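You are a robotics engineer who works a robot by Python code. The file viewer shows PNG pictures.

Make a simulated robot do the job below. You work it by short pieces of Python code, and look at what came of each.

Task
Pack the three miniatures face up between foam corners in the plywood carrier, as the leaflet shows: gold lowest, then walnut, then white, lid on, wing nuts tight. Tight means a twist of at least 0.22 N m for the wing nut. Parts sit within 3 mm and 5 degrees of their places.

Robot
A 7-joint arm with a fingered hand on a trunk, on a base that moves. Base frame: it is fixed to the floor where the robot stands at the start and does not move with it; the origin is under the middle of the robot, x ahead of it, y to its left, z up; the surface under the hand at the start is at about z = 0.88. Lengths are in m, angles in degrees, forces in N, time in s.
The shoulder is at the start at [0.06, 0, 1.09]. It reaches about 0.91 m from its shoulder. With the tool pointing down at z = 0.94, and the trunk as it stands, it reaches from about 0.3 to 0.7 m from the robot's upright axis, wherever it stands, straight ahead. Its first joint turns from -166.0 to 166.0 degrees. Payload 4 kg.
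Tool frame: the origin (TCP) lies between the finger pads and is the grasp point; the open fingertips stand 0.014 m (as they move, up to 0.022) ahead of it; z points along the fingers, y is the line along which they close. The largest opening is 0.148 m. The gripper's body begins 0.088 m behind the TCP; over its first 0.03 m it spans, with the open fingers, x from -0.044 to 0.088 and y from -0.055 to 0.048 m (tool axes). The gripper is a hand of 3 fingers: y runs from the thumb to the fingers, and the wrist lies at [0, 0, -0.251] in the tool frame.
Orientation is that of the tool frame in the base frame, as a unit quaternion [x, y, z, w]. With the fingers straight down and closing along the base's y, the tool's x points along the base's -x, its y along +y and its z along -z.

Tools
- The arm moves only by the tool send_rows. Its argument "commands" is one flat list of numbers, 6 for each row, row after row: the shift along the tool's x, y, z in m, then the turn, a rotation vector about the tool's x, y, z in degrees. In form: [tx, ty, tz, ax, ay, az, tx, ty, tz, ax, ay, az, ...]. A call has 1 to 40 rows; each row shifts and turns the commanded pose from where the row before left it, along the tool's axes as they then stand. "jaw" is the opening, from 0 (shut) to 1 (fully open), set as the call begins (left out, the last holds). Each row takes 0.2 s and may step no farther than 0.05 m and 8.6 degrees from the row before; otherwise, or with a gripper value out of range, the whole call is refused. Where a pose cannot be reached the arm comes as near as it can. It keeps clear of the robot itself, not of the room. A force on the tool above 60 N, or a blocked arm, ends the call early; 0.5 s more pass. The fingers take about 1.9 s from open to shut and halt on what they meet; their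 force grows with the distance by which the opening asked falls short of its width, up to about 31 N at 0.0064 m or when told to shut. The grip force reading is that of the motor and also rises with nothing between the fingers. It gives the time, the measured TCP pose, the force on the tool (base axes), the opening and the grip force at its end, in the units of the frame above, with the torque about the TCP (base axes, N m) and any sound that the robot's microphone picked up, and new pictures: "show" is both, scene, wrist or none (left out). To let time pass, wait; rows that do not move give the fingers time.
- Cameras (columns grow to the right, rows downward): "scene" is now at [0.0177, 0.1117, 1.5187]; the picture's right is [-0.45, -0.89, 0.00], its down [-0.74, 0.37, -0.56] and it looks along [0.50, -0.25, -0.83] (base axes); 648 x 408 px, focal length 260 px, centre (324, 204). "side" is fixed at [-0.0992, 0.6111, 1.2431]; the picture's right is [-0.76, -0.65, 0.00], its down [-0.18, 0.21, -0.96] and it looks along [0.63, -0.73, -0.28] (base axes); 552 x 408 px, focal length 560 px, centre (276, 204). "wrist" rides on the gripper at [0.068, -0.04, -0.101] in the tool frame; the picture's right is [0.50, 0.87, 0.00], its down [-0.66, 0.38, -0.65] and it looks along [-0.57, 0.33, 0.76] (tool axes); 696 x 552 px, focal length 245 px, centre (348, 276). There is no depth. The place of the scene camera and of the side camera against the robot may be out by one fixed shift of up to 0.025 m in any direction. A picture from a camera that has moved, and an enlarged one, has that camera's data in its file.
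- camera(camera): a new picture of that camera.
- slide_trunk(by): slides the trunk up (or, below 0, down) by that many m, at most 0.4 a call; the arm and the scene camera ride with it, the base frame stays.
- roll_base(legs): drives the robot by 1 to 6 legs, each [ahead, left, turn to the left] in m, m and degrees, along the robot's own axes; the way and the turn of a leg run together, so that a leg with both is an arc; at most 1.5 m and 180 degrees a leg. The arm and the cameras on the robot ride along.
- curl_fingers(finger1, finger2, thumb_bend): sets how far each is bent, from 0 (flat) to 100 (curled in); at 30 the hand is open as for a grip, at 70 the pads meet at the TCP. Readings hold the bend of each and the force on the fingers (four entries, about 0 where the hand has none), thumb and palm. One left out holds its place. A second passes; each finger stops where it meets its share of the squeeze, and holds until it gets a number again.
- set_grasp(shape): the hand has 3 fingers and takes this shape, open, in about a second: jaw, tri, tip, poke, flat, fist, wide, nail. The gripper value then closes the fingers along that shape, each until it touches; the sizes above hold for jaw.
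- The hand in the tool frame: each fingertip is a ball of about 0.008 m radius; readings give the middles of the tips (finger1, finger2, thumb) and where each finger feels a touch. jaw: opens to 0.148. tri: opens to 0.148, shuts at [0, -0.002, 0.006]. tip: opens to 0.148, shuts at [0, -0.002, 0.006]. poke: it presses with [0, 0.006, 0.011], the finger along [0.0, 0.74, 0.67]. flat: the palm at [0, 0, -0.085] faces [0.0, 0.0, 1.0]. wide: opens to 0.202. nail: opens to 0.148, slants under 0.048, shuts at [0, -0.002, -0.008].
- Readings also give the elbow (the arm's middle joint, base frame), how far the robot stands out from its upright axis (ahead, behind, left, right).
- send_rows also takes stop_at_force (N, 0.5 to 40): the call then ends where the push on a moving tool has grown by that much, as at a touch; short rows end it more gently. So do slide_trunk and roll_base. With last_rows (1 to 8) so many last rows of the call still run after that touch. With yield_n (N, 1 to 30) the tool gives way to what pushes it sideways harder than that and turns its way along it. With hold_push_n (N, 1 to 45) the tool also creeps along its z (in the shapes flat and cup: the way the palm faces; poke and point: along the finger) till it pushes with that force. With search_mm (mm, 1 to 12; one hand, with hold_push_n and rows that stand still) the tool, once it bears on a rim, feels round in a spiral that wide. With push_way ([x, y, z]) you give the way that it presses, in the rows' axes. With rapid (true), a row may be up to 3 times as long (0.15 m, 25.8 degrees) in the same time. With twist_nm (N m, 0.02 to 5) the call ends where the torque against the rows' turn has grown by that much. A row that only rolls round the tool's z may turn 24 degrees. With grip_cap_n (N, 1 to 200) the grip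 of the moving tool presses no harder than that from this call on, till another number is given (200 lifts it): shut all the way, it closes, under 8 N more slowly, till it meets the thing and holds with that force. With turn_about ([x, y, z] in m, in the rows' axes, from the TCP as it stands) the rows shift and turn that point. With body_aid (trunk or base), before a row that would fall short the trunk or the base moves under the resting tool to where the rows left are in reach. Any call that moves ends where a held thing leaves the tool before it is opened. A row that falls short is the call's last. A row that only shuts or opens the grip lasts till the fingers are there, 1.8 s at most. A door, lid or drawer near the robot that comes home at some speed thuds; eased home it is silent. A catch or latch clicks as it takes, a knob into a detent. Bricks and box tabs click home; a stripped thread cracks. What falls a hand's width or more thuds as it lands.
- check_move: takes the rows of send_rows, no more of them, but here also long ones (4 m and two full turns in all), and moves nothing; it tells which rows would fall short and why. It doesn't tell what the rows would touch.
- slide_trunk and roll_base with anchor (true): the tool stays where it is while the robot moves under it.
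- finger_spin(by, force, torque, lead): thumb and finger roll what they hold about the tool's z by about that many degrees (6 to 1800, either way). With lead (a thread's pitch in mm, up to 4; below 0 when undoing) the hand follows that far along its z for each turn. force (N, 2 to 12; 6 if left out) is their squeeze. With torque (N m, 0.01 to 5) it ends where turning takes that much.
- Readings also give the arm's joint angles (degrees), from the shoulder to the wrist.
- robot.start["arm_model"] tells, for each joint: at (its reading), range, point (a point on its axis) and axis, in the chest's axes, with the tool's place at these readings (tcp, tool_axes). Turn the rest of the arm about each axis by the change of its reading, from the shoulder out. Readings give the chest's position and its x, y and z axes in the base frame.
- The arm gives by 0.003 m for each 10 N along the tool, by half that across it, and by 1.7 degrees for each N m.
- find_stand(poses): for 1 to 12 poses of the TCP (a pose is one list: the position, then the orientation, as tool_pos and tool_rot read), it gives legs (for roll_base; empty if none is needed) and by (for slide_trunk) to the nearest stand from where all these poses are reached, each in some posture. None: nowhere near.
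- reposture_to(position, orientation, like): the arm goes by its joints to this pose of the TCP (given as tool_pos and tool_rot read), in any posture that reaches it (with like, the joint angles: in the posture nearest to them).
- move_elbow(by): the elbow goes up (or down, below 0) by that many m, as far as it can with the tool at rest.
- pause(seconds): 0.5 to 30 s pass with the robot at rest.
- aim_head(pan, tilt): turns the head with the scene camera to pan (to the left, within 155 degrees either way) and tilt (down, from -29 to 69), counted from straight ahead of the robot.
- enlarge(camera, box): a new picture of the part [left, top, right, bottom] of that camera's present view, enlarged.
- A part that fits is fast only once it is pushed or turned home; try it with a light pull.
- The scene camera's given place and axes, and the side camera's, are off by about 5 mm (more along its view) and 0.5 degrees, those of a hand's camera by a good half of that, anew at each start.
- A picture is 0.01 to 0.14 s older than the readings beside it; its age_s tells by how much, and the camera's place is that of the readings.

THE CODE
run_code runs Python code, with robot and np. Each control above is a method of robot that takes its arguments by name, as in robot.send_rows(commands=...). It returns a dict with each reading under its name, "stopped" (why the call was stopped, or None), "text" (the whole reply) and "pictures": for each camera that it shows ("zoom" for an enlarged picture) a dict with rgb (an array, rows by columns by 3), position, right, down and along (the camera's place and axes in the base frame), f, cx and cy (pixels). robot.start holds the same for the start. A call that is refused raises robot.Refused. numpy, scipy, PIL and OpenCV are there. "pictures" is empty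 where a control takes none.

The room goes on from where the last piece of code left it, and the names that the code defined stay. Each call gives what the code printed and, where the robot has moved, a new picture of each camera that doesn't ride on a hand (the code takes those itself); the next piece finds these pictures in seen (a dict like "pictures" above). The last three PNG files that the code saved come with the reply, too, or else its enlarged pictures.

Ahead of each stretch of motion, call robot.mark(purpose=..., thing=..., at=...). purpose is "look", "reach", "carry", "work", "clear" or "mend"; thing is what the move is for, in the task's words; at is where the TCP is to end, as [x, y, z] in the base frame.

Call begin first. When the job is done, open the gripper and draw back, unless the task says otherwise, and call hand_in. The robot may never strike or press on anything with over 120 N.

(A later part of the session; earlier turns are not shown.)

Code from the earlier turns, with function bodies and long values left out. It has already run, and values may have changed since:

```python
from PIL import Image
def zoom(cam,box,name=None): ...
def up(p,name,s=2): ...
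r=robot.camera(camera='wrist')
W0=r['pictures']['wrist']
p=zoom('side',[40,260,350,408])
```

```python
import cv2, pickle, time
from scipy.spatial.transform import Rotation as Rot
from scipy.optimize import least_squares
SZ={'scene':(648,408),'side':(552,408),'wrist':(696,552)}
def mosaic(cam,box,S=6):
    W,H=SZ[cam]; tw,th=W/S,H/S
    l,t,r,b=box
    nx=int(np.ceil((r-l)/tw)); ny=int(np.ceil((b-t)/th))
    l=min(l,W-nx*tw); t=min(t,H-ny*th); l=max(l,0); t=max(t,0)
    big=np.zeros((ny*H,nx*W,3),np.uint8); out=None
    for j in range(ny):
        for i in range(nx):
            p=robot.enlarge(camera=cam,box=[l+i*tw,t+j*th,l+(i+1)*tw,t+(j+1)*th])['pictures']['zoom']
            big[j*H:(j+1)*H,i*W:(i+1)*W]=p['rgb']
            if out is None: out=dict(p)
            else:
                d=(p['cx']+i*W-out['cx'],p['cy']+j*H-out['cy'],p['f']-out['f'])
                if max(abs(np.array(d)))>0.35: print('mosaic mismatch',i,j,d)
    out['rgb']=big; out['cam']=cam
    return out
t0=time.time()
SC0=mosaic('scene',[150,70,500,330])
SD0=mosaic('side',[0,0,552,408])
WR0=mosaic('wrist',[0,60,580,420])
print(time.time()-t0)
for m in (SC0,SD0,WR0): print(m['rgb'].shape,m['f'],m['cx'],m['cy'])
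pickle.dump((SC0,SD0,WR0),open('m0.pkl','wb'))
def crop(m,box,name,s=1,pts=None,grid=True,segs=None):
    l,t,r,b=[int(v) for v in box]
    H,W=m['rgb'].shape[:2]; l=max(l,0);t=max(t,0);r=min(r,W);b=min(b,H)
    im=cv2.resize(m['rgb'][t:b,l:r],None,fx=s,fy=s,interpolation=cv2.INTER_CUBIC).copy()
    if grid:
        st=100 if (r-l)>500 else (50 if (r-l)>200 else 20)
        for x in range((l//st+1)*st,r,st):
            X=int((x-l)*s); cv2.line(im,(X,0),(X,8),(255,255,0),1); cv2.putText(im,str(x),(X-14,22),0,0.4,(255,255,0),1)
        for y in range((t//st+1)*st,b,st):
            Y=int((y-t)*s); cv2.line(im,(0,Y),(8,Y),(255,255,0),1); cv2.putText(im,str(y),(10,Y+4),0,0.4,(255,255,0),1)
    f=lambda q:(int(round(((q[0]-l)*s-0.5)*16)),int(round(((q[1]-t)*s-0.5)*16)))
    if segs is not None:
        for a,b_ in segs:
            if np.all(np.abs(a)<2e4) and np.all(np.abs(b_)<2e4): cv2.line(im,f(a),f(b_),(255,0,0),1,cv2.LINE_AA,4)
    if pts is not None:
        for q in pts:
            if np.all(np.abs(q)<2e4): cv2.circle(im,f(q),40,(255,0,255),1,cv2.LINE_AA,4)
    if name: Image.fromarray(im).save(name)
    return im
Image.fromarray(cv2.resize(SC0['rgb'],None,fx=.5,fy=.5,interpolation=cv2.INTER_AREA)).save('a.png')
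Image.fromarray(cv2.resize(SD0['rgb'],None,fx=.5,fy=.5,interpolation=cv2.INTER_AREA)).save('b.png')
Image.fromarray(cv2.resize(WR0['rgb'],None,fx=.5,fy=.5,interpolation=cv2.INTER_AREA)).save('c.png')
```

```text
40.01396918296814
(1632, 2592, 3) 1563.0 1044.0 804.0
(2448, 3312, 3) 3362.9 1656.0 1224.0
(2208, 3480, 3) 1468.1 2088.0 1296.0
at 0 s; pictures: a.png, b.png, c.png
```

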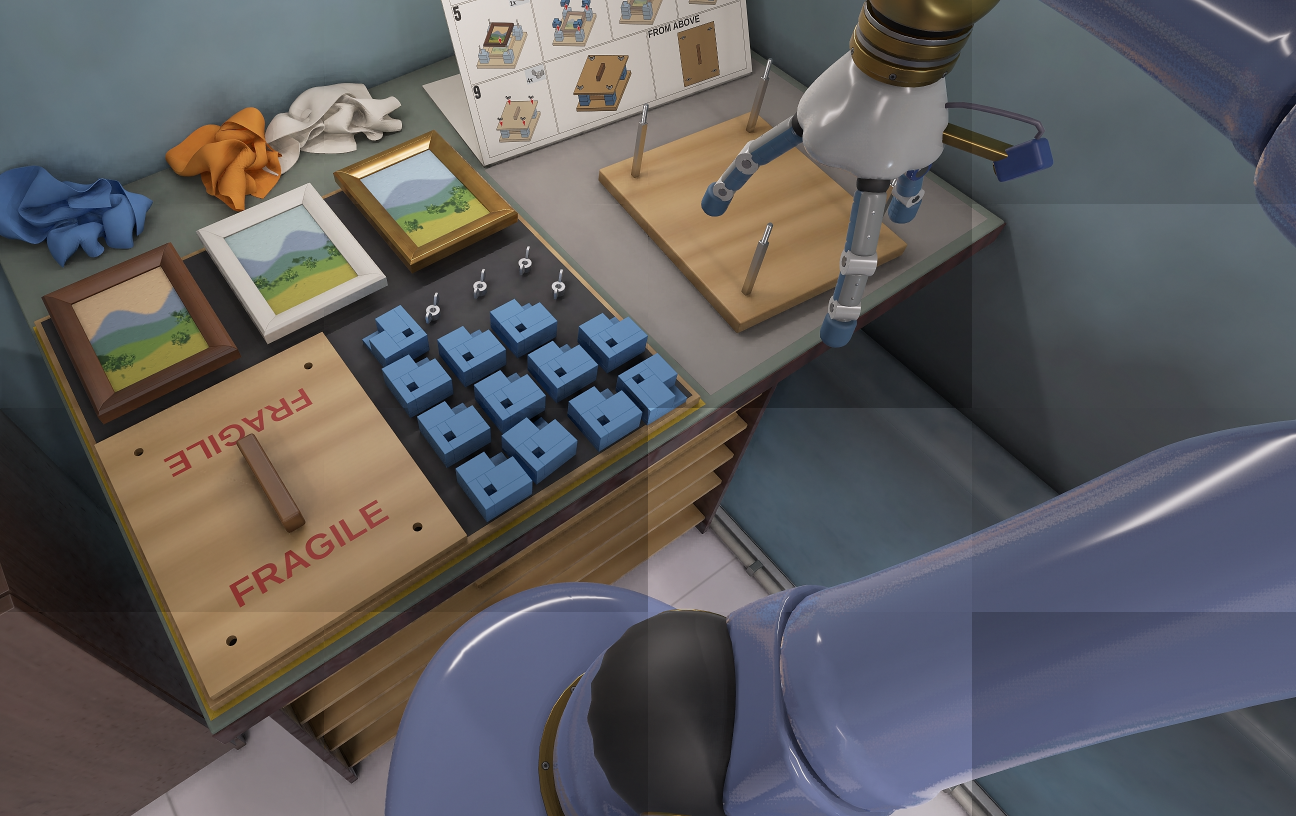

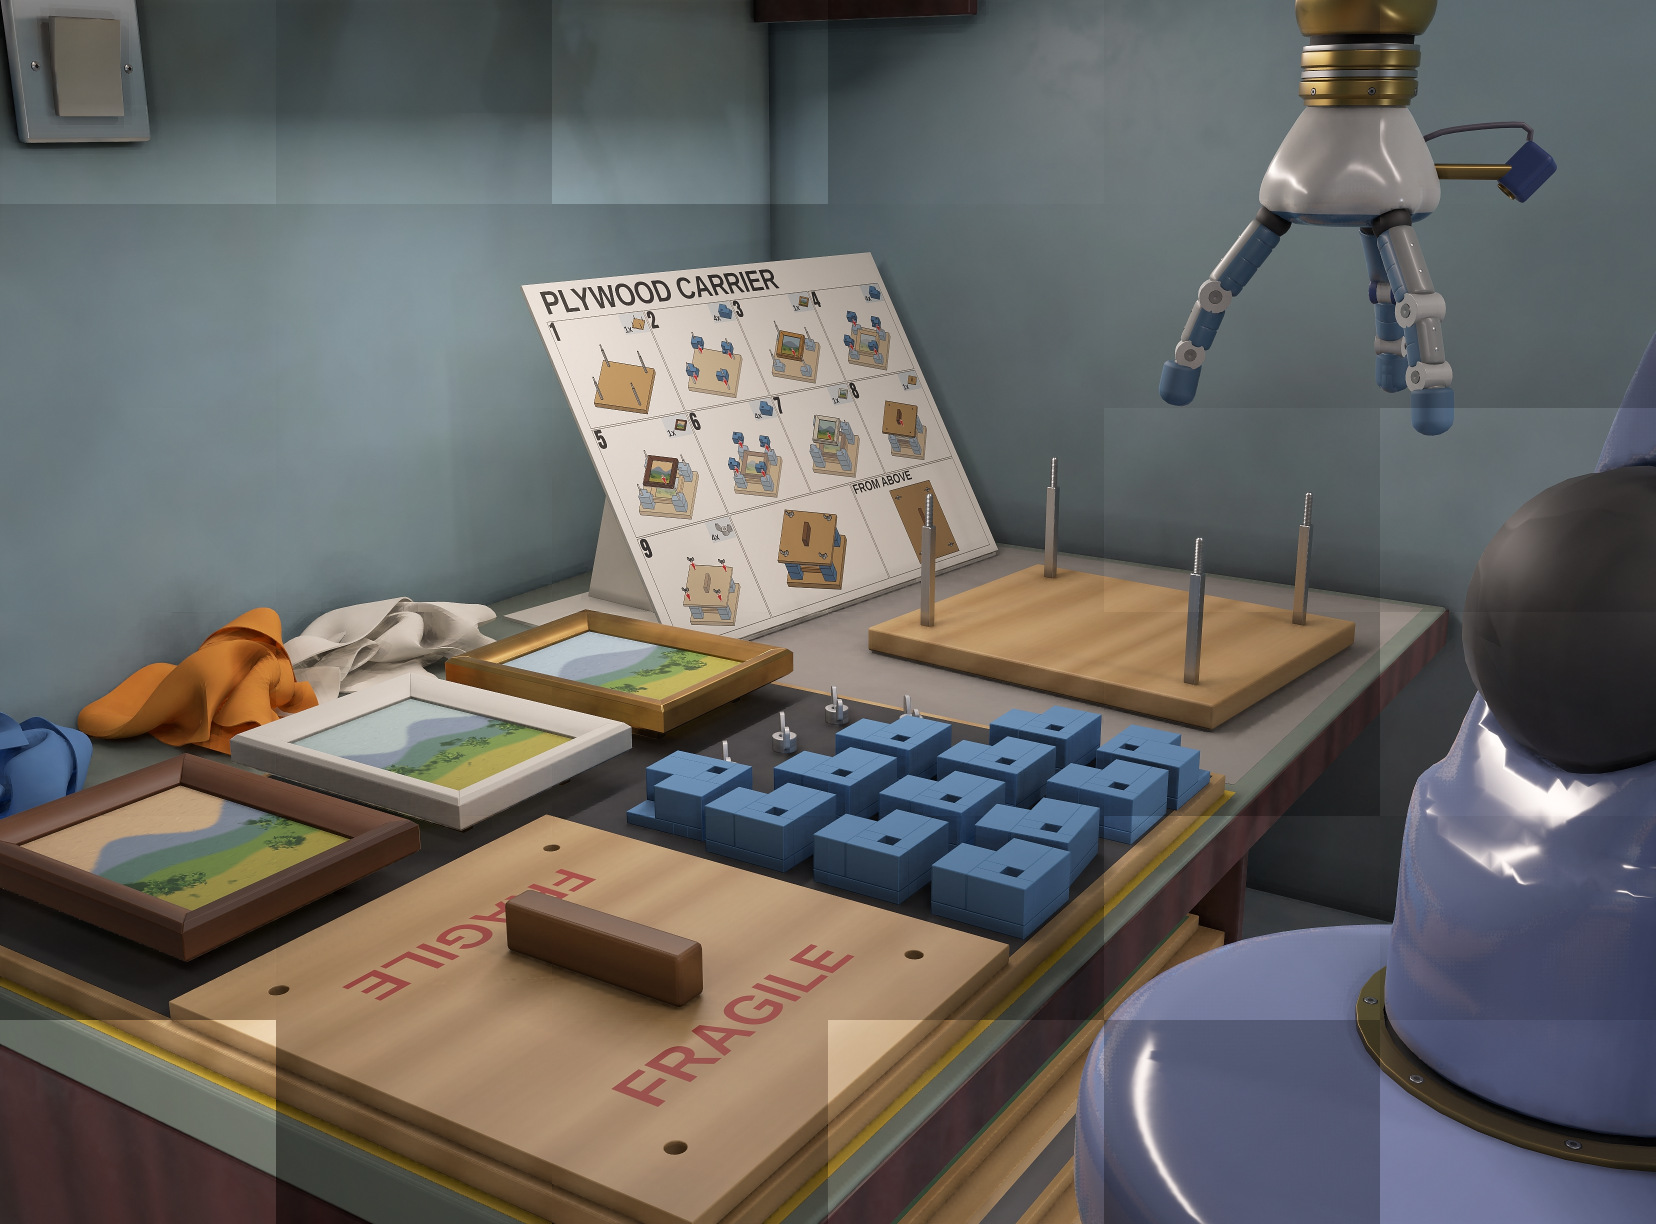

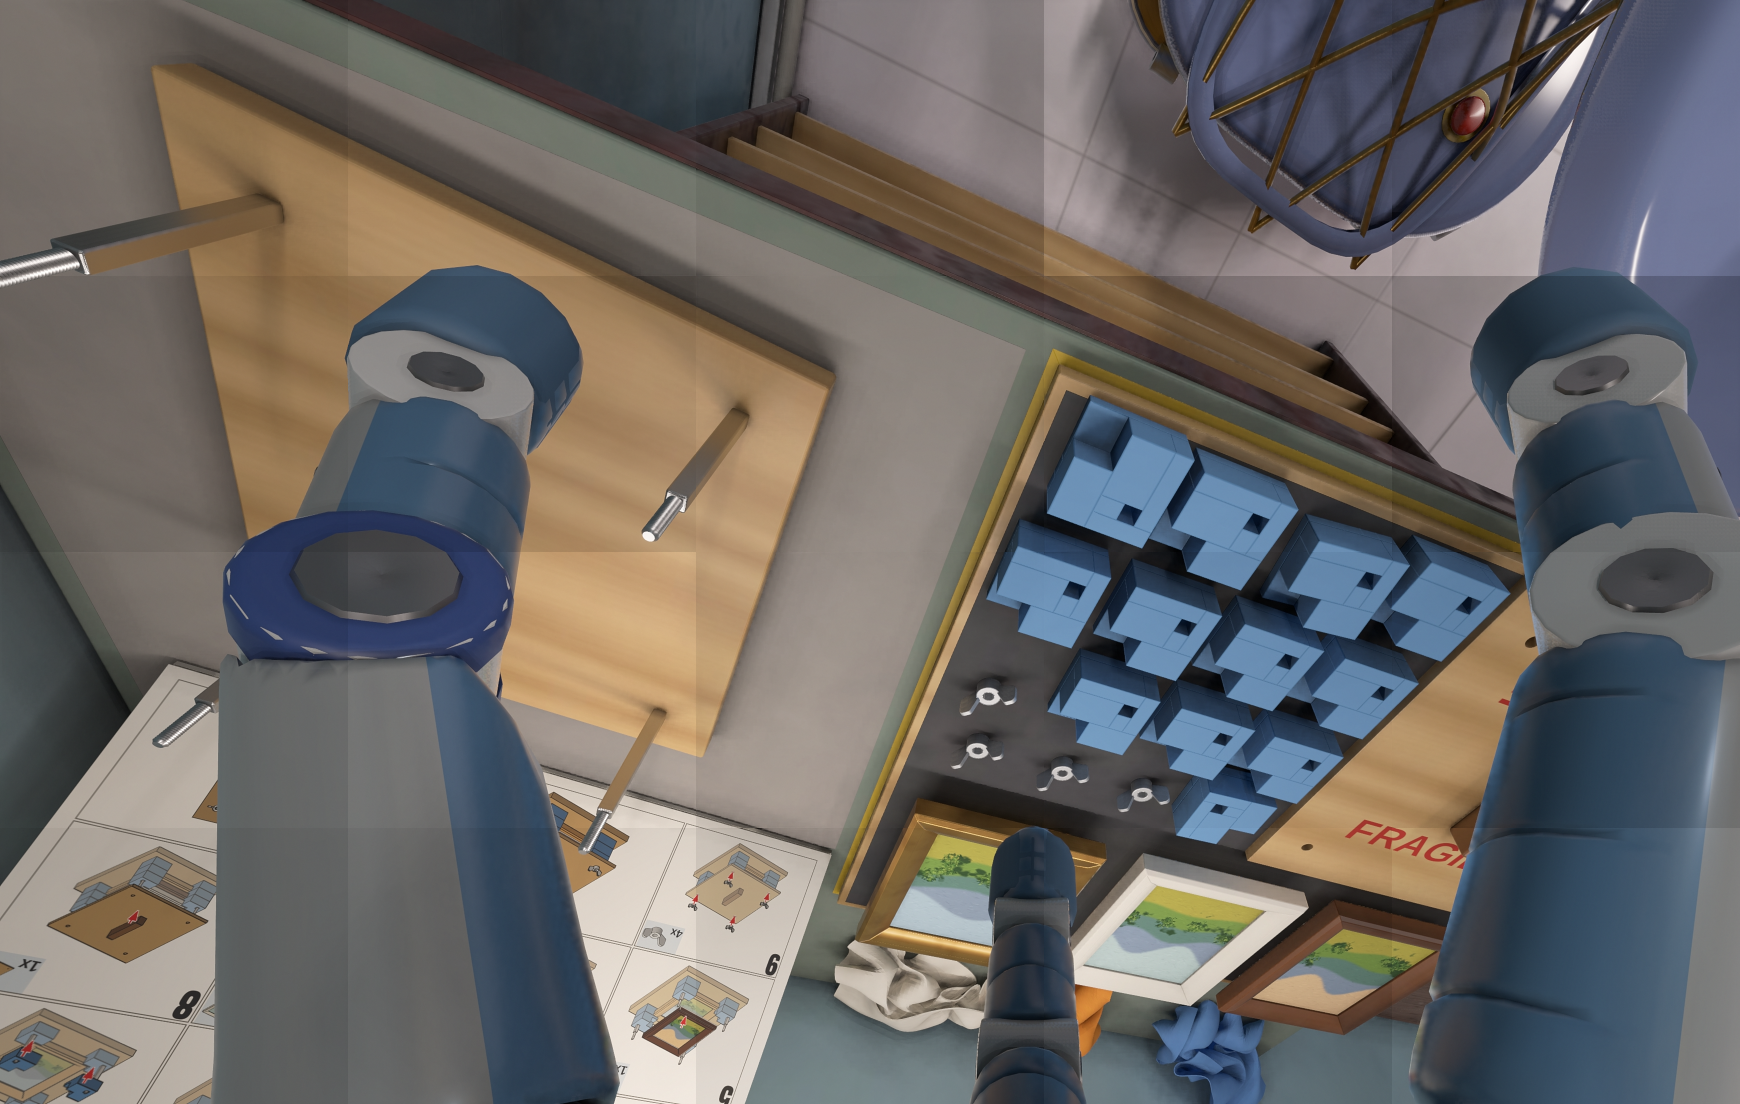

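```python
def camR(m): return np.array([m['right'],m['down'],m['along']])
def ortho(M):
    u,s,v=np.linalg.svd(M); return u@v
def mkcam(m,d=np.zeros(6)):
    # d: shift (base), rot (deg; camera axes)
    R=Rot.from_rotvec(np.radians(d[3:])).as_matrix()@ortho(camR(m))
    return dict(R=R,C=np.array(m['position'])+d[:3],f=m['f'],cx=m['cx'],cy=m['cy'],rgb=m['rgb'])
def proj(c,P):
    q=(np.asarray(P)-c['C'])@c['R'].T
    return np.stack([c['cx']+c['f']*q[...,0]/q[...,2],c['cy']+c['f']*q[...,1]/q[...,2]],-1)
def ray(c,uv):
    d=np.array([(uv[0]-c['cx'])/c['f'],(uv[1]-c['cy'])/c['f'],1.])@c['R']; return d/np.linalg.norm(d)
def onz(c,uv,z):
    d=ray(c,uv); return c['C']+d*(z-c['C'][2])/d[2]
def tri(obs):
    A=np.zeros((3,3));b=np.zeros(3)
    for c,uv in obs:
        d=ray(c,uv);M=np.eye(3)-np.outer(d,d);A+=M;b+=M@c['C']
    return np.linalg.solve(A,b)
def blob(m,uv,r=28,frac=0.5):
    x,y=int(uv[0]),int(uv[1]); g=m['rgb'][y-r:y+r,x-r:x+r].astype(float).max(2)
    g=cv2.GaussianBlur(g,(0,0),0.7)
    bg=np.median(g); c=np.percentile(g[r-5:r+5,r-5:r+5],60); th=c+(bg-c)*frac
    n,lab=cv2.connectedComponents((g<th).astype(np.uint8))
    L=lab[r-2:r+3,r-2:r+3]; L=L[L>0]
    if len(L)==0: return np.array(uv,float),0
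    L=np.bincount(L).argmax(); yy,xx=np.nonzero(lab==L)
    return np.array([x-r+xx.mean()+.5,y-r+yy.mean()+.5]),len(xx)
raw={'F0':[(490,489),(1015,872),(1469,606)],'F1':[(538,451),(1052,827),(1367,580)],'F2':[(603,419),(1122,792),(1256,523)],'F3':[(639,376),(1132,746),(1129,516)],
'F4':[(449,436),(889,840),(1379,693)],'F5':[(507,402),(950,797),(1291,661)],'F6':[(560,370),(1008,760),(1183,627)],'F7':[(613,340),(1055,727),(1073,590)],
'F8':[(412,385),(776,810),(1310,765)],'F9':[(468,354),(843,772),(1222,739)],'F10':[(521,327),(902,738),(1127,711)],'F11':[(408,332),(716,769),(1219,808)],
'L0':[(308,366),(551,848),(1307,847)],'L1':[(417,527),(914,955),None],'L2':[(138,452),(279,990),None],'L3':[(231,640),(675,1147),None],
'N0':[(433,311),None,(1143,795)],'N1':[(480,287),None,(1062,772)],'N2':[(525,264),None,(977,750)],'N3':[(558,287),None,(988,696)],
'Rnl':[(770,226),(1199,540),(649,537)],'Rfl':[(646,105),(929,495),(584,850)],'Rfr':[(770,61),(1054,459),(158,742)]}
M0=[SC0,SD0,WR0]; OB={}
for k,v in raw.items():
    o=[]
    for m,uv in zip(M0,v):
        if uv is None: o.append(None); continue
        uv=np.array(uv)*2.+1
        if k[0] in 'FL':
            q,n=blob(m,uv,34); 
            if np.linalg.norm(q-uv)>4: print(k,m['cam'],q-uv,n)
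            uv=q
        o.append(uv)
    OB[k]=o
keys=list(OB)
def cams0(x):
    sh=x[18:21]
    return [mkcam(SC0,x[0:6]+np.r_[sh,0,0,0]),mkcam(SD0,x[6:12]+np.r_[sh,0,0,0]),mkcam(WR0,x[12:18])]
def res(x):
    cs=cams0(x); r=[]
    for i,k in enumerate(keys):
        P=x[21+3*i:24+3*i]
        for c,uv in zip(cs,OB[k]):
            if uv is not None: r+=list((proj(c,P)-uv)/(0.7 if k[0] in 'FL' else 2.5))
    zF=np.array([x[23+3*i] for i,k in enumerate(keys) if k[0]=='F']); r+=list((zF-zF.mean())/0.0002)
    zL=np.array([x[23+3*i] for i,k in enumerate(keys) if k[0]=='L']); r+=list((zL-zL.mean())/0.0002)
    r+=list(x[:18]/np.r_[[.004]*3,[.4]*3,[.004]*3,[.4]*3,[.002]*3,[.25]*3])+list(x[18:21]/.012)
    # level
    return np.array(r)
cs=cams0(np.zeros(21))
x0=np.r_[np.zeros(21),np.concatenate([tri([(c,uv) for c,uv in zip(cs,OB[k]) if uv is not None]) for k in keys])]
s=least_squares(res,x0,x_scale=np.r_[([.001]*3+[.1]*3)*3,[.001]*(len(x0)-18)])
np.set_printoptions(precision=4,suppress=True,linewidth=160)
print(s.x[:18].reshape(3,6),s.x[18:21],np.sqrt(np.mean(s.fun**2)))
CS0=cams0(s.x); PT={k:s.x[21+3*i:24+3*i] for i,k in enumerate(keys)}
for k in keys: print(k,PT[k],[None if uv is None else np.round(proj(c,PT[k])-uv,1) for c,uv in zip(CS0,OB[k])])
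```

```text
F0 side [-6.7875817  -1.09313725] 612
F3 scene [-2.44117647  4.80103806] 289
F3 side [-6.27681159  1.33768116] 345
F4 wrist [ 5.56134094 -0.18616262] 701
F5 wrist [-7.76510481  0.50616523] 811
F6 side [-5.4403794   1.42411924] 369
F7 scene [-3.95895522  4.8358209 ] 268
F9 scene [-0.78413284  4.23800738] 271
[[-0.0024  0.0043  0.0023 -0.0005 -0.3433  0.0059]
 [ 0.0021 -0.0032 -0.0001 -0.1007 -0.0079  0.0677]
 [ 0.0001 -0.0003 -0.0006 -0.4197  0.0578  0.2169]] [-0.0021  0.0107  0.0202] 1.2357544793349888
F0 [0.3153 0.0015 0.9191] [array([-0.1, -0.3]), array([0.5, 0.9]), array([-0.2,  0.5])]
F1 [ 0.3302 -0.0548  0.9191] [array([-0. , -0.2]), array([0.7, 1.1]), array([-0.3,  0.7])]
F2 [ 0.3328 -0.1259  0.9179] [array([0.3, 2.5]), array([-3.9, -6.5]), array([ 1.3, -3.4])]
F3 [ 0.3601 -0.1811  0.919 ] [array([ 0.1, -0.1]), array([1.3, 1.4]), array([-0.4,  1.3])]
F4 [0.3831 0.0109 0.919 ] [array([-0.1, -0.4]), array([0.1, 0.4]), array([-0.1, -0. ])]
F5 [ 0.3923 -0.0528  0.919 ] [array([-0.1, -0.3]), array([0.3, 0.7]), array([-0.1,  0.3])]
F6 [ 0.4015 -0.1166  0.919 ] [array([-0.1, -0.1]), array([0.5, 0.9]), array([-0.3,  0.6])]
F7 [ 0.4107 -0.1805  0.919 ] [array([0.1, 0. ]), array([0.8, 1.1]), array([-0.3,  1. ])]
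F8 [0.451  0.0203 0.9189] [array([ 0.1, -0.2]), array([-0.1, -0. ]), array([ 0.1, -0.2])]
F9 [ 0.4602 -0.0434  0.9189] [array([ 0.1, -0. ]), array([0. , 0.2]), array([-0.,  0.])]
F10 [ 0.4694 -0.1071  0.919 ] [array([0. , 0.1]), array([0.2, 0.4]), array([-0.1,  0.3])]
F11 [ 0.5156 -0.0015  0.9189] [array([0.1, 0. ]), array([-0.1, -0.2]), array([ 0.1, -0.2])]
L0 [0.5348 0.102  0.9015] [array([0.4, 0.1]), array([-0.4, -0.4]), array([ 0.1, -0.5])]
L1 [0.3197 0.0718 0.9016] [array([ 0.1, -0.7]), array([0.1, 0.7]), None]
L2 [0.5091 0.2772 0.9013] [array([-0.1,  0.7]), array([-0.1, -0.6]), None]
L3 [0.2944 0.2467 0.9015] [array([-0.3, -0.2]), array([0.1, 0. ]), None]
N0 [ 0.545  -0.0404  0.9026] [array([-0.4, -1.8]), None, array([ 0.6, -1. ])]
N1 [ 0.5544 -0.1005  0.9009] [array([-0.2, -0.9]), None, array([ 0.3, -0.5])]
N2 [ 0.5631 -0.1604  0.9013] [array([-0.3, -1.4]), None, array([ 0.4, -0.7])]
N3 [ 0.5156 -0.1769  0.9013] [array([-0.2, -0.9]), None, array([ 0.3, -0.5])]
Rnl [ 0.4176 -0.3566  1.0001] [array([-2. , -4.6]), array([-0.1, -0.5]), array([ 0.8, -1.9])]
Rfl [ 0.634  -0.3477  1.0009] [array([-1.4,  0.2]), array([ 0.5, -0.2]), array([-0.3, -0.2])]
Rfr [ 0.6434 -0.5279  1.    ] [array([-0.5, -2.5]), array([0.7, 0. ]), array([ 0.4, -0.6])]
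at 0 s; pictures: none, as the robot has not moved
```

```python
OB['F2']=[np.array(uv)*2.+1 for uv in raw['F2']]
for m,uv in zip(M0,OB['F2']): print(blob(m,uv,34,0.4),uv)
crop(SC0,[880,860,1180,1070],'a.png',4)
crop(SD0,[1800,1600,2240,1900],'b.png',3)
crop(WR0,[2060,760,2620,1200],'c.png',2.4)
```

```text
(array([1206.9721,  840.9   ]), 305) [1207.  839.]
(array([2245., 1585.]), 0) [2245. 1585.]
(array([2512.7093, 1047.6451]), 1185) [2513. 1047.]
at 0 s; pictures: a.png, b.png, c.png
```

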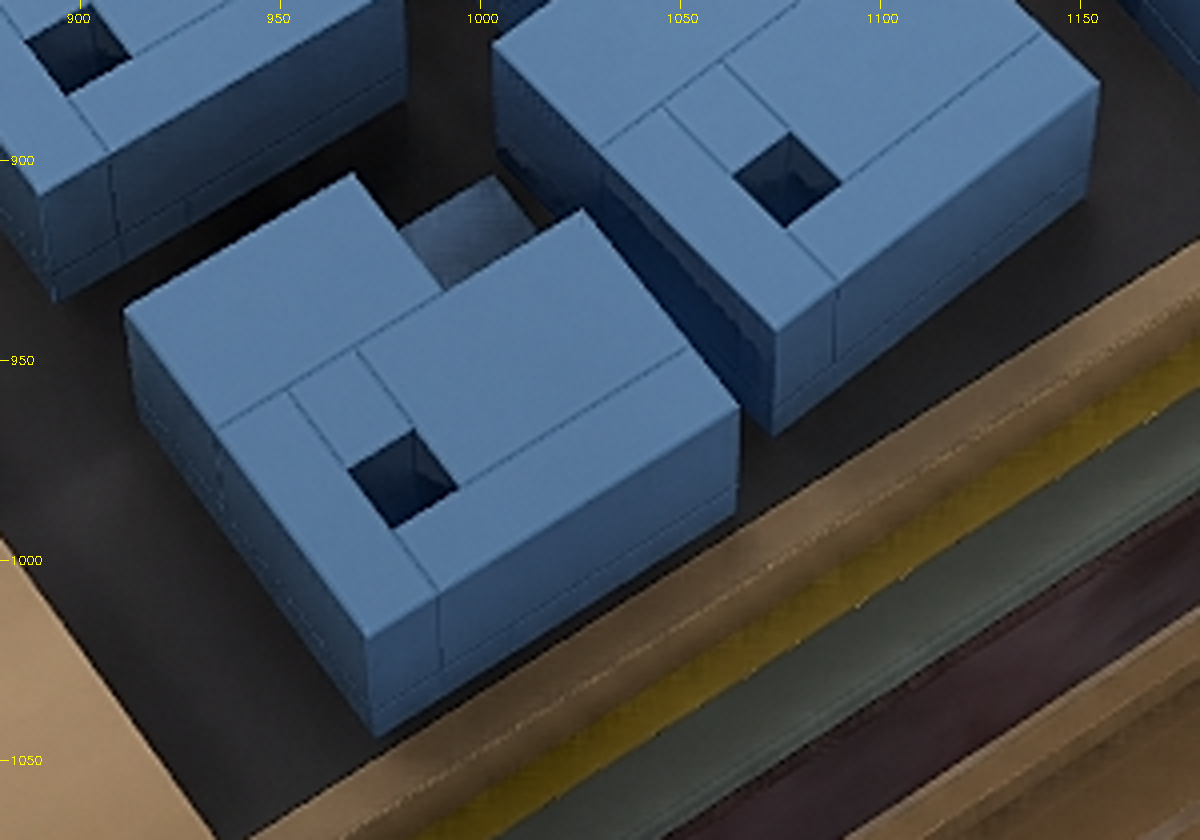

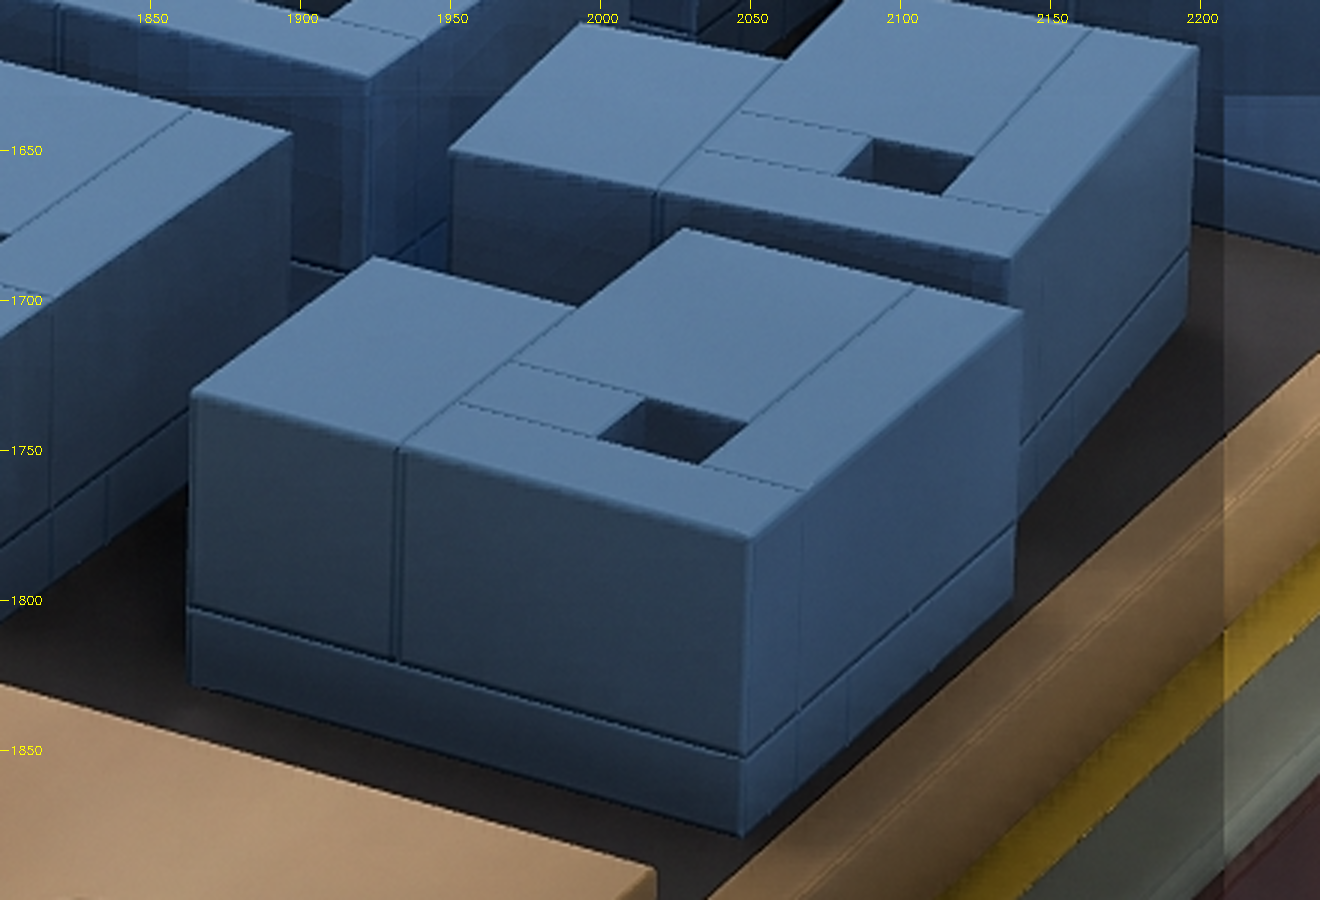

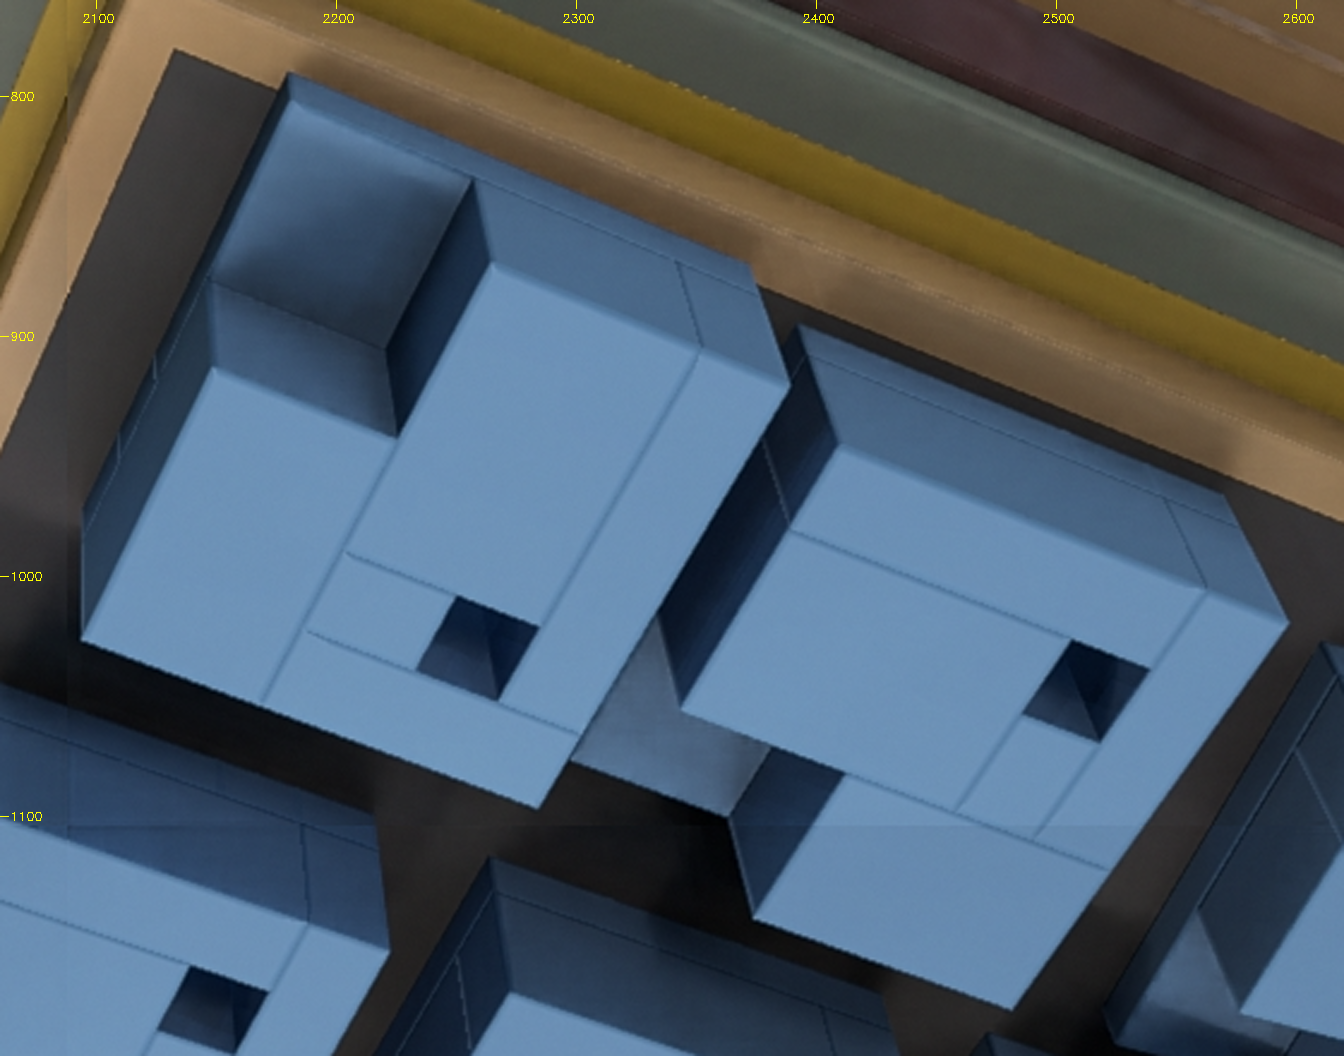

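```python
OB['F2'][0]=np.array([1207.,840.9]);OB['F2'][1]=None;OB['F2'][2]=np.array([2512.7,1047.6])
s=least_squares(res,s.x,x_scale=np.r_[([.001]*3+[.1]*3)*3,[.001]*(len(x0)-18)])
print(s.x[:18].reshape(3,6),s.x[18:21],np.sqrt(np.mean(s.fun**2)))
CS0=cams0(s.x); PT={k:s.x[21+3*i:24+3*i] for i,k in enumerate(keys)}; X0=s.x[:21].copy()
sc,sd,wr=CS0; zt=PT['F0'][2]; print(zt)
A=lambda x,y:np.array([880+x/4,860+y/4]); B=lambda x,y:np.array([1800+x/3,1600+y/3])
P={n:onz(sc,A(*uv),zt) for n,uv in dict(o=(368,639),a=(123,311),an=(354,171),n=(443,290),bn=(583,208),b=(740,405),h0=(393,528),h1=(347,471),h2=(414,429),h3=(460,487)).items()}
ex=P['a']-P['o'];ex/=np.linalg.norm(ex);ey=np.cross([0,0,1],ex)
print(np.degrees(np.arctan2(ex[1],ex[0])))
for n,p in P.items(): print(n,np.round([(p-P['o'])@ex*1e3,(p-P['o'])@ey*1e3],1))
print(tri([(sc,A(368,639)),(sd,B(750,540))]),tri([(sc,A(377,738)),(sd,B(744,837))]),tri([(sc,A(375,712)),(sd,B(745,755))]))
h=lambda x,y:np.array([x*2.+1,y*2.+1])
print('base top corners')
print(tri([(sc,h(741,320)),(sd,h(1213,707)),(wr,h(834,381))]),tri([(sc,h(599,171)),(sd,h(869,628)),(wr,h(703,756))]),tri([(sc,h(906,243)),(sd,h(1355,623)),(wr,h(152,66))]),tri([(sc,h(758,111)),(sd,h(1037,565))]))
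print('bottom',tri([(sc,h(739,333)),(sd,h(1212,730))]))
print('rods',PT['Rnl'],PT['Rfl'],PT['Rfr'],tri([(sd,h(1192,682)),(wr,h(741,416)),(sc,h(748,292))]),tri([(sd,h(1300,623)),(wr,h(274,208))]), tri([(sd,h(1197,572)),(wr,h(676,502)),(sc,h(764,242))]))
print('lid',tri([(sc,h(324,332)),(sd,h(546,815)),(wr,h(1247,858))]),tri([(sc,h(467,537)),(sd,h(1009,945))]),tri([(sc,h(96,443)),(sd,h(171,1001))]),onz(sc,h(212,697),PT['L0'][2]))
crop(SC0,[60,240,1080,860],'a.png',1.3)
crop(SD0,[0,1180,1640,1960],'b.png',1)
```

```text
[[-0.0014  0.0024  0.0019  0.339  -0.131  -0.0988]
 [ 0.0013 -0.0017  0.0009  0.0392 -0.0635 -0.0865]
 [ 0.     -0.0002 -0.0007 -0.1649 -0.0536  0.1315]] [-0.0005  0.0068  0.0249] 0.3191499766589198
0.9232732767262066
8.259248005451353
o [0. 0.]
a [50.  0.]
an [ 50.2 -31.5]
n [ 31.4 -31.1]
bn [ 31.  -50.2]
b [  0.  -50.2]
h0 [ 9.7 -9.8]
h1 [18.5 -9.5]
h2 [ 18.6 -18.6]
h3 [  9.6 -18.7]
[0.2993 0.012  0.9231] [0.2991 0.0119 0.8976] [0.2991 0.0119 0.9047]
base top corners
[ 0.3804 -0.3242  0.9051] [ 0.6586 -0.3128  0.9045] [ 0.3915 -0.5629  0.9041] [ 0.6741 -0.563   0.8995]
bottom [ 0.382  -0.328   0.8863]
rods [ 0.4148 -0.3547  1.004 ] [ 0.6298 -0.3461  1.0044] [ 0.6376 -0.5233  1.0035] [ 0.4124 -0.3547  0.9065] [ 0.419  -0.5283  0.9064] [ 0.4135 -0.3541  0.982 ]
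lid [0.5689 0.073  0.9053] [0.2906 0.0353 0.9063] [0.5376 0.3095 0.905 ] [0.2573 0.2702 0.9062]
at 0 s; pictures: a.png, b.png
```

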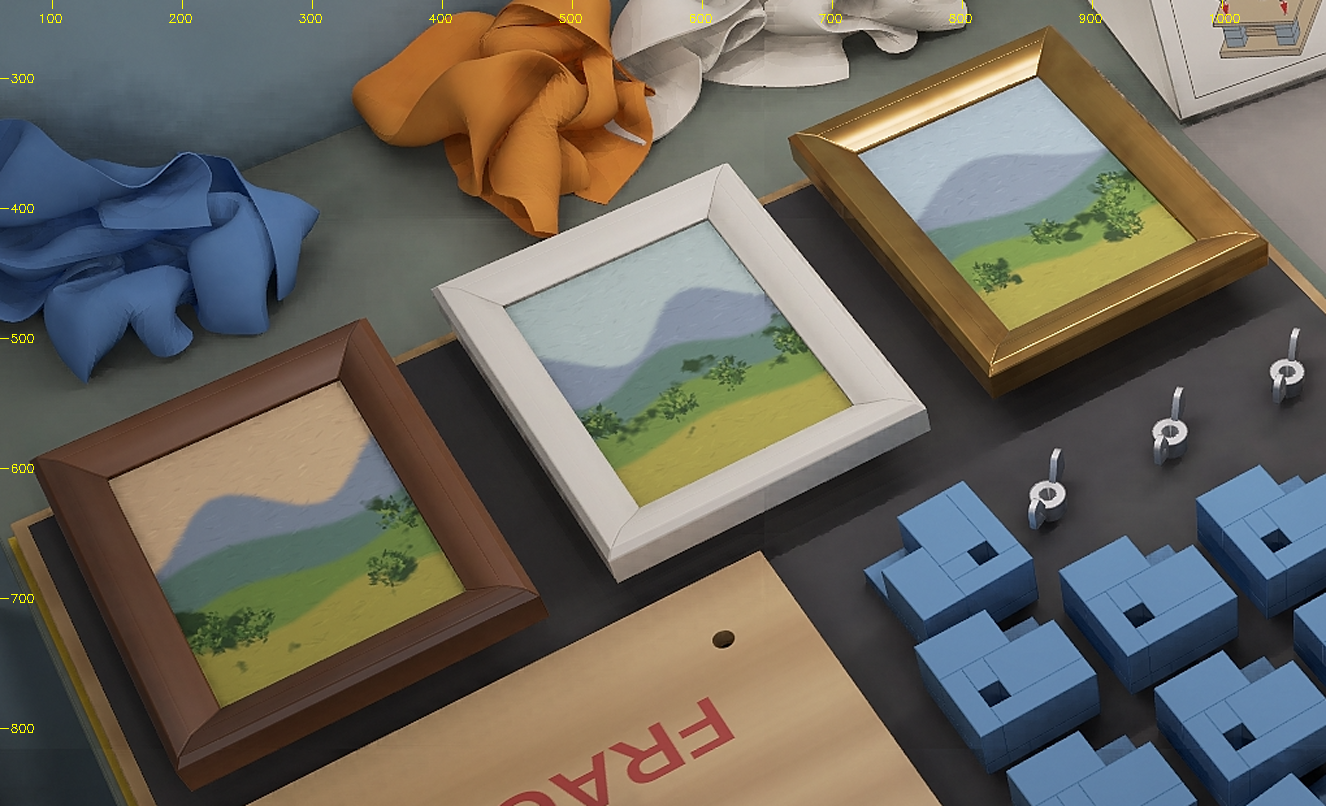

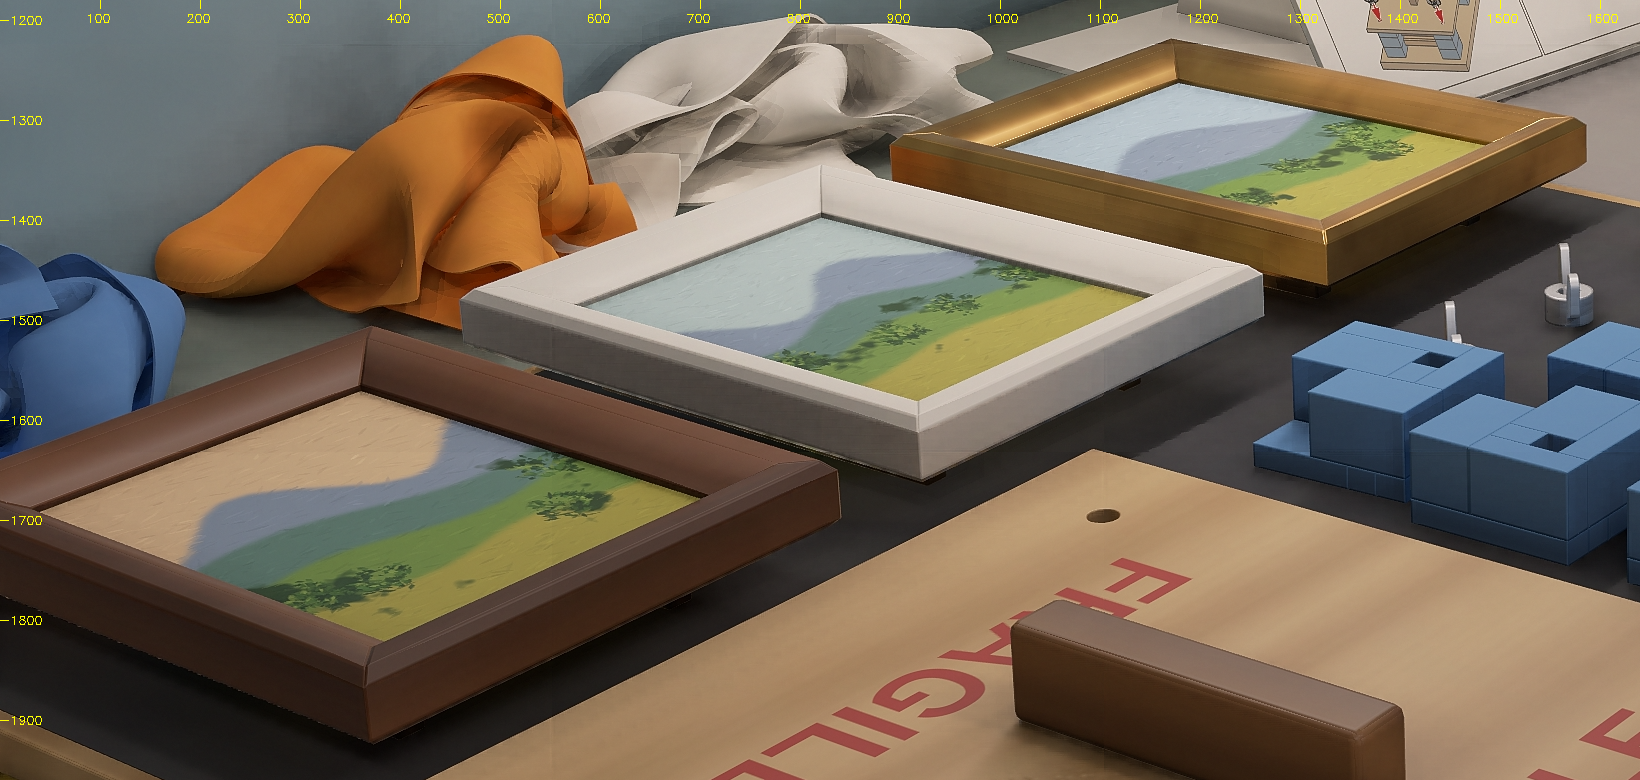

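```python
from scipy.ndimage import map_coordinates
def Rz(a):
    a=np.radians(a);c,s=np.cos(a),np.sin(a);return np.array([[c,-s,0],[s,c,0],[0,0,1.]])
def loop(P): return [(P[i],P[(i+1)%len(P)]) for i in range(len(P))]
def rect(x0,x1,y0,y1,z): return loop([(x0,y0,z),(x1,y0,z),(x1,y1,z),(x0,y1,z)])
def boxe(x0,x1,y0,y1,z0,z1): return rect(x0,x1,y0,y1,z0)+rect(x0,x1,y0,y1,z1)+[((x,y,z0),(x,y,z1)) for x in (x0,x1) for y in (y0,y1)]
def circ(x,y,z,r,n=10): return loop([(x+r*np.cos(2*np.pi*i/n),y+r*np.sin(2*np.pi*i/n),z) for i in range(n)])
D=dict(fo=.0141,fi=.036,fn=.017,fh=.025,fl=.007,hh=.0045, rx=.108,ry=.088,rw=.004,rh=.075,bx=.140,by=.120,bt=.018)
def foam_model(D):
    o,i,n,H,l,h=-D['fo'],D['fi'],D['fn'],D['fh'],D['fl'],D['hh']
    top=[(o,o,0),(i,o,0),(i,n,0),(n,n,0),(n,i,0),(o,i,0)]
    E=loop(top)+rect(-h,h,-h,h,0)+rect(o,i,o,i,-H)
    E+=[((x,y,0),(x,y,-H)) for x,y in((o,o),(i,o),(o,i))]+[((x,y,0),(x,y,l-H)) for x,y in((i,n),(n,i))]+[((i,n,l-H),(i,i,l-H)),((n,i,l-H),(i,i,l-H)),((i,i,l-H),(i,i,-H))]
    Bx=[(o,i,o,n,-H,0),(o,n,o,i,-H,0),(o,i,o,i,-H,l-H)]
    Q=Rz(-45)
    return np.array(E,float)@Q.T,[(np.array(b),Q) for b in Bx]
RODS={'nl':(-1,1),'fl':(1,1),'fr':(1,-1),'nr':(-1,-1)}
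def base_model(D):
    E=rect(-D['bx'],D['bx'],-D['by'],D['by'],0); Bx=[(-D['bx'],D['bx'],-D['by'],D['by'],-D['bt'],0)]
    w=D['rw']
    for sx,sy in RODS.values():
        x,y=sx*D['rx'],sy*D['ry']
        E+=[((x+a*w,y+b*w,.002),(x+a*w,y+b*w,D['rh']-.002)) for a in(-1,1) for b in(-1,1)]
        Bx.append((x-w,x+w,y-w,y+w,0,D['rh'])); Bx.append((x-.003,x+.003,y-.003,y+.003,0,D['rh']+.023))
    return np.array(E,float),[(np.array(b),np.eye(3)) for b in Bx]
def pose6(p):
    R=Rz(p[3])
    if len(p)>4: R=Rot.from_rotvec(np.radians([p[4],p[5],0])).as_matrix()@R
    return R,np.array(p[:3])
def place(model,p):
    R,t=p if isinstance(p,tuple) else pose6(p); E,Bx=model
    return E@R.T+t,[(b,R@Q,t) for b,Q in Bx]
def hidden(C,P,boxes,caps=(),eps=0.0004):
    hid=np.zeros(len(P),bool)
    for b,R,t in boxes:
        o=(C-t)@R; d=(P-C)@R; d=np.where(np.abs(d)<1e-9,1e-9,d)
        lo=(b[0::2]+eps-o)/d; hi=(b[1::2]-eps-o)/d
        t0=np.minimum(lo,hi).max(1); t1=np.maximum(lo,hi).min(1)
        hid|=(t0<t1)&(t0<1)&(t1>0)
    d=P-C; L2=(d*d).sum(1)
    for q,r in caps:
        t=np.clip(d@(q-C)/L2,0,1); hid|=np.linalg.norm(C+d*t[:,None]-q,axis=1)<r
    return hid
def prep(m,sig=0.9):
    if 'g' not in m: m['g']=cv2.GaussianBlur(np.sqrt(m['rgb'].astype(np.float32))*16,(0,0),sig)
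    return m['g']
def measure(c,g,E,boxes,caps=(),w=6,step=7,thr=3.,maxn=14):
    idx=[];ts=[]
    for k,(a,b) in enumerate(E):
        if min((a-c['C'])@c['R'][2],(b-c['C'])@c['R'][2])<0.02: continue
        L=np.linalg.norm(proj(c,a)-proj(c,b)); n=int(min(maxn,max(1,L/step)))
        idx+=[k]*n; ts+=list(0.1+0.8*(np.arange(n)+.5)/n)
    if not idx: return None
    idx=np.array(idx);ts=np.array(ts)[:,None]
    P=E[idx,0]*(1-ts)+E[idx,1]*ts; uv=proj(c,P)
    H,W=g.shape[:2]
    ok=(uv[:,0]>w+4)&(uv[:,0]<W-w-4)&(uv[:,1]>w+4)&(uv[:,1]<H-w-4)&~hidden(c['C'],P,boxes,caps)
    idx,ts,P,uv=idx[ok],ts[ok],P[ok],uv[ok]
    if len(idx)==0: return None
    T=proj(c,P+(E[idx,1]-E[idx,0])*1e-3)-uv; T/=np.linalg.norm(T,axis=1)[:,None]; N=np.c_[-T[:,1],T[:,0]]
    s=np.arange(-w-1,w+1.01,.5); prof=0
    for dt in(-2,0,2):
        Q=uv[:,None]+N[:,None]*s[None,:,None]+T[:,None]*dt-.5
        prof=prof+np.stack([map_coordinates(g[...,ch],[Q[...,1],Q[...,0]],order=1,mode='nearest') for ch in range(3)],-1)/3
    G=np.linalg.norm(prof[:,4:]-prof[:,:-4],axis=2)/2; s2=s[2:-2]
    j=(G*(1-0.35*(s2/w)**2)).argmax(1); r=np.arange(len(j)); ok=(j>0)&(j<len(s2)-1); j=np.clip(j,1,len(s2)-2)
    a,b,c_=G[r,j-1],G[r,j],G[r,j+1]; off=s2[j]+.5*np.clip(.5*(a-c_)/np.minimum(a-2*b+c_,-1e-6),-1,1)
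    ok&=b>thr
    if not ok.any(): return None
    return dict(idx=idx[ok],ts=ts[ok],N=N[ok],uv=(uv+N*off[:,None])[ok])
def eres(c,E,m):
    P=E[m['idx'],0]*(1-m['ts'])+E[m['idx'],1]*m['ts']
    return ((proj(c,P)-m['uv'])*m['N']).sum(1)
def vis_segs(c,E,boxes,caps=(),n=8):
    out=[]
    for a,b in E:
        t=np.linspace(0,1,n+1)[:,None]; P=a*(1-t)+b*t
        if ((P-c['C'])@c['R'][2]).min()<.02: continue
        h=hidden(c['C'],(P[1:]+P[:-1])/2,boxes,caps); uv=proj(c,P)
        out+=[(uv[i],uv[i+1]) for i in range(n) if not h[i]]
    return out
FO={k:np.r_[PT[k][:2],zt,-36.7] for k in keys if k[0]=='F'}
FO['F1'][3]=-44;FO['F3'][3]=-126.7;FO['F11'][3]=53.3
BASE=np.array([.526,-.439,.9055,2.3])
def allobj():
    fm=foam_model(D); O={k:place(fm,p) for k,p in FO.items()}; O['base']=place(base_model(D),BASE); return O
O=allobj(); BX=sum([o[1] for o in O.values()],[])
segs=lambda c:sum([vis_segs(c,o[0],BX) for o in O.values()],[])
crop(SC0,[700,80,1900,1080],'a.png',1.2,segs=segs(sc))
crop(SD0,[1200,880,2760,1900],'b.png',1,segs=segs(sd))
```

```text
at 0 s; pictures: a.png, b.png
```

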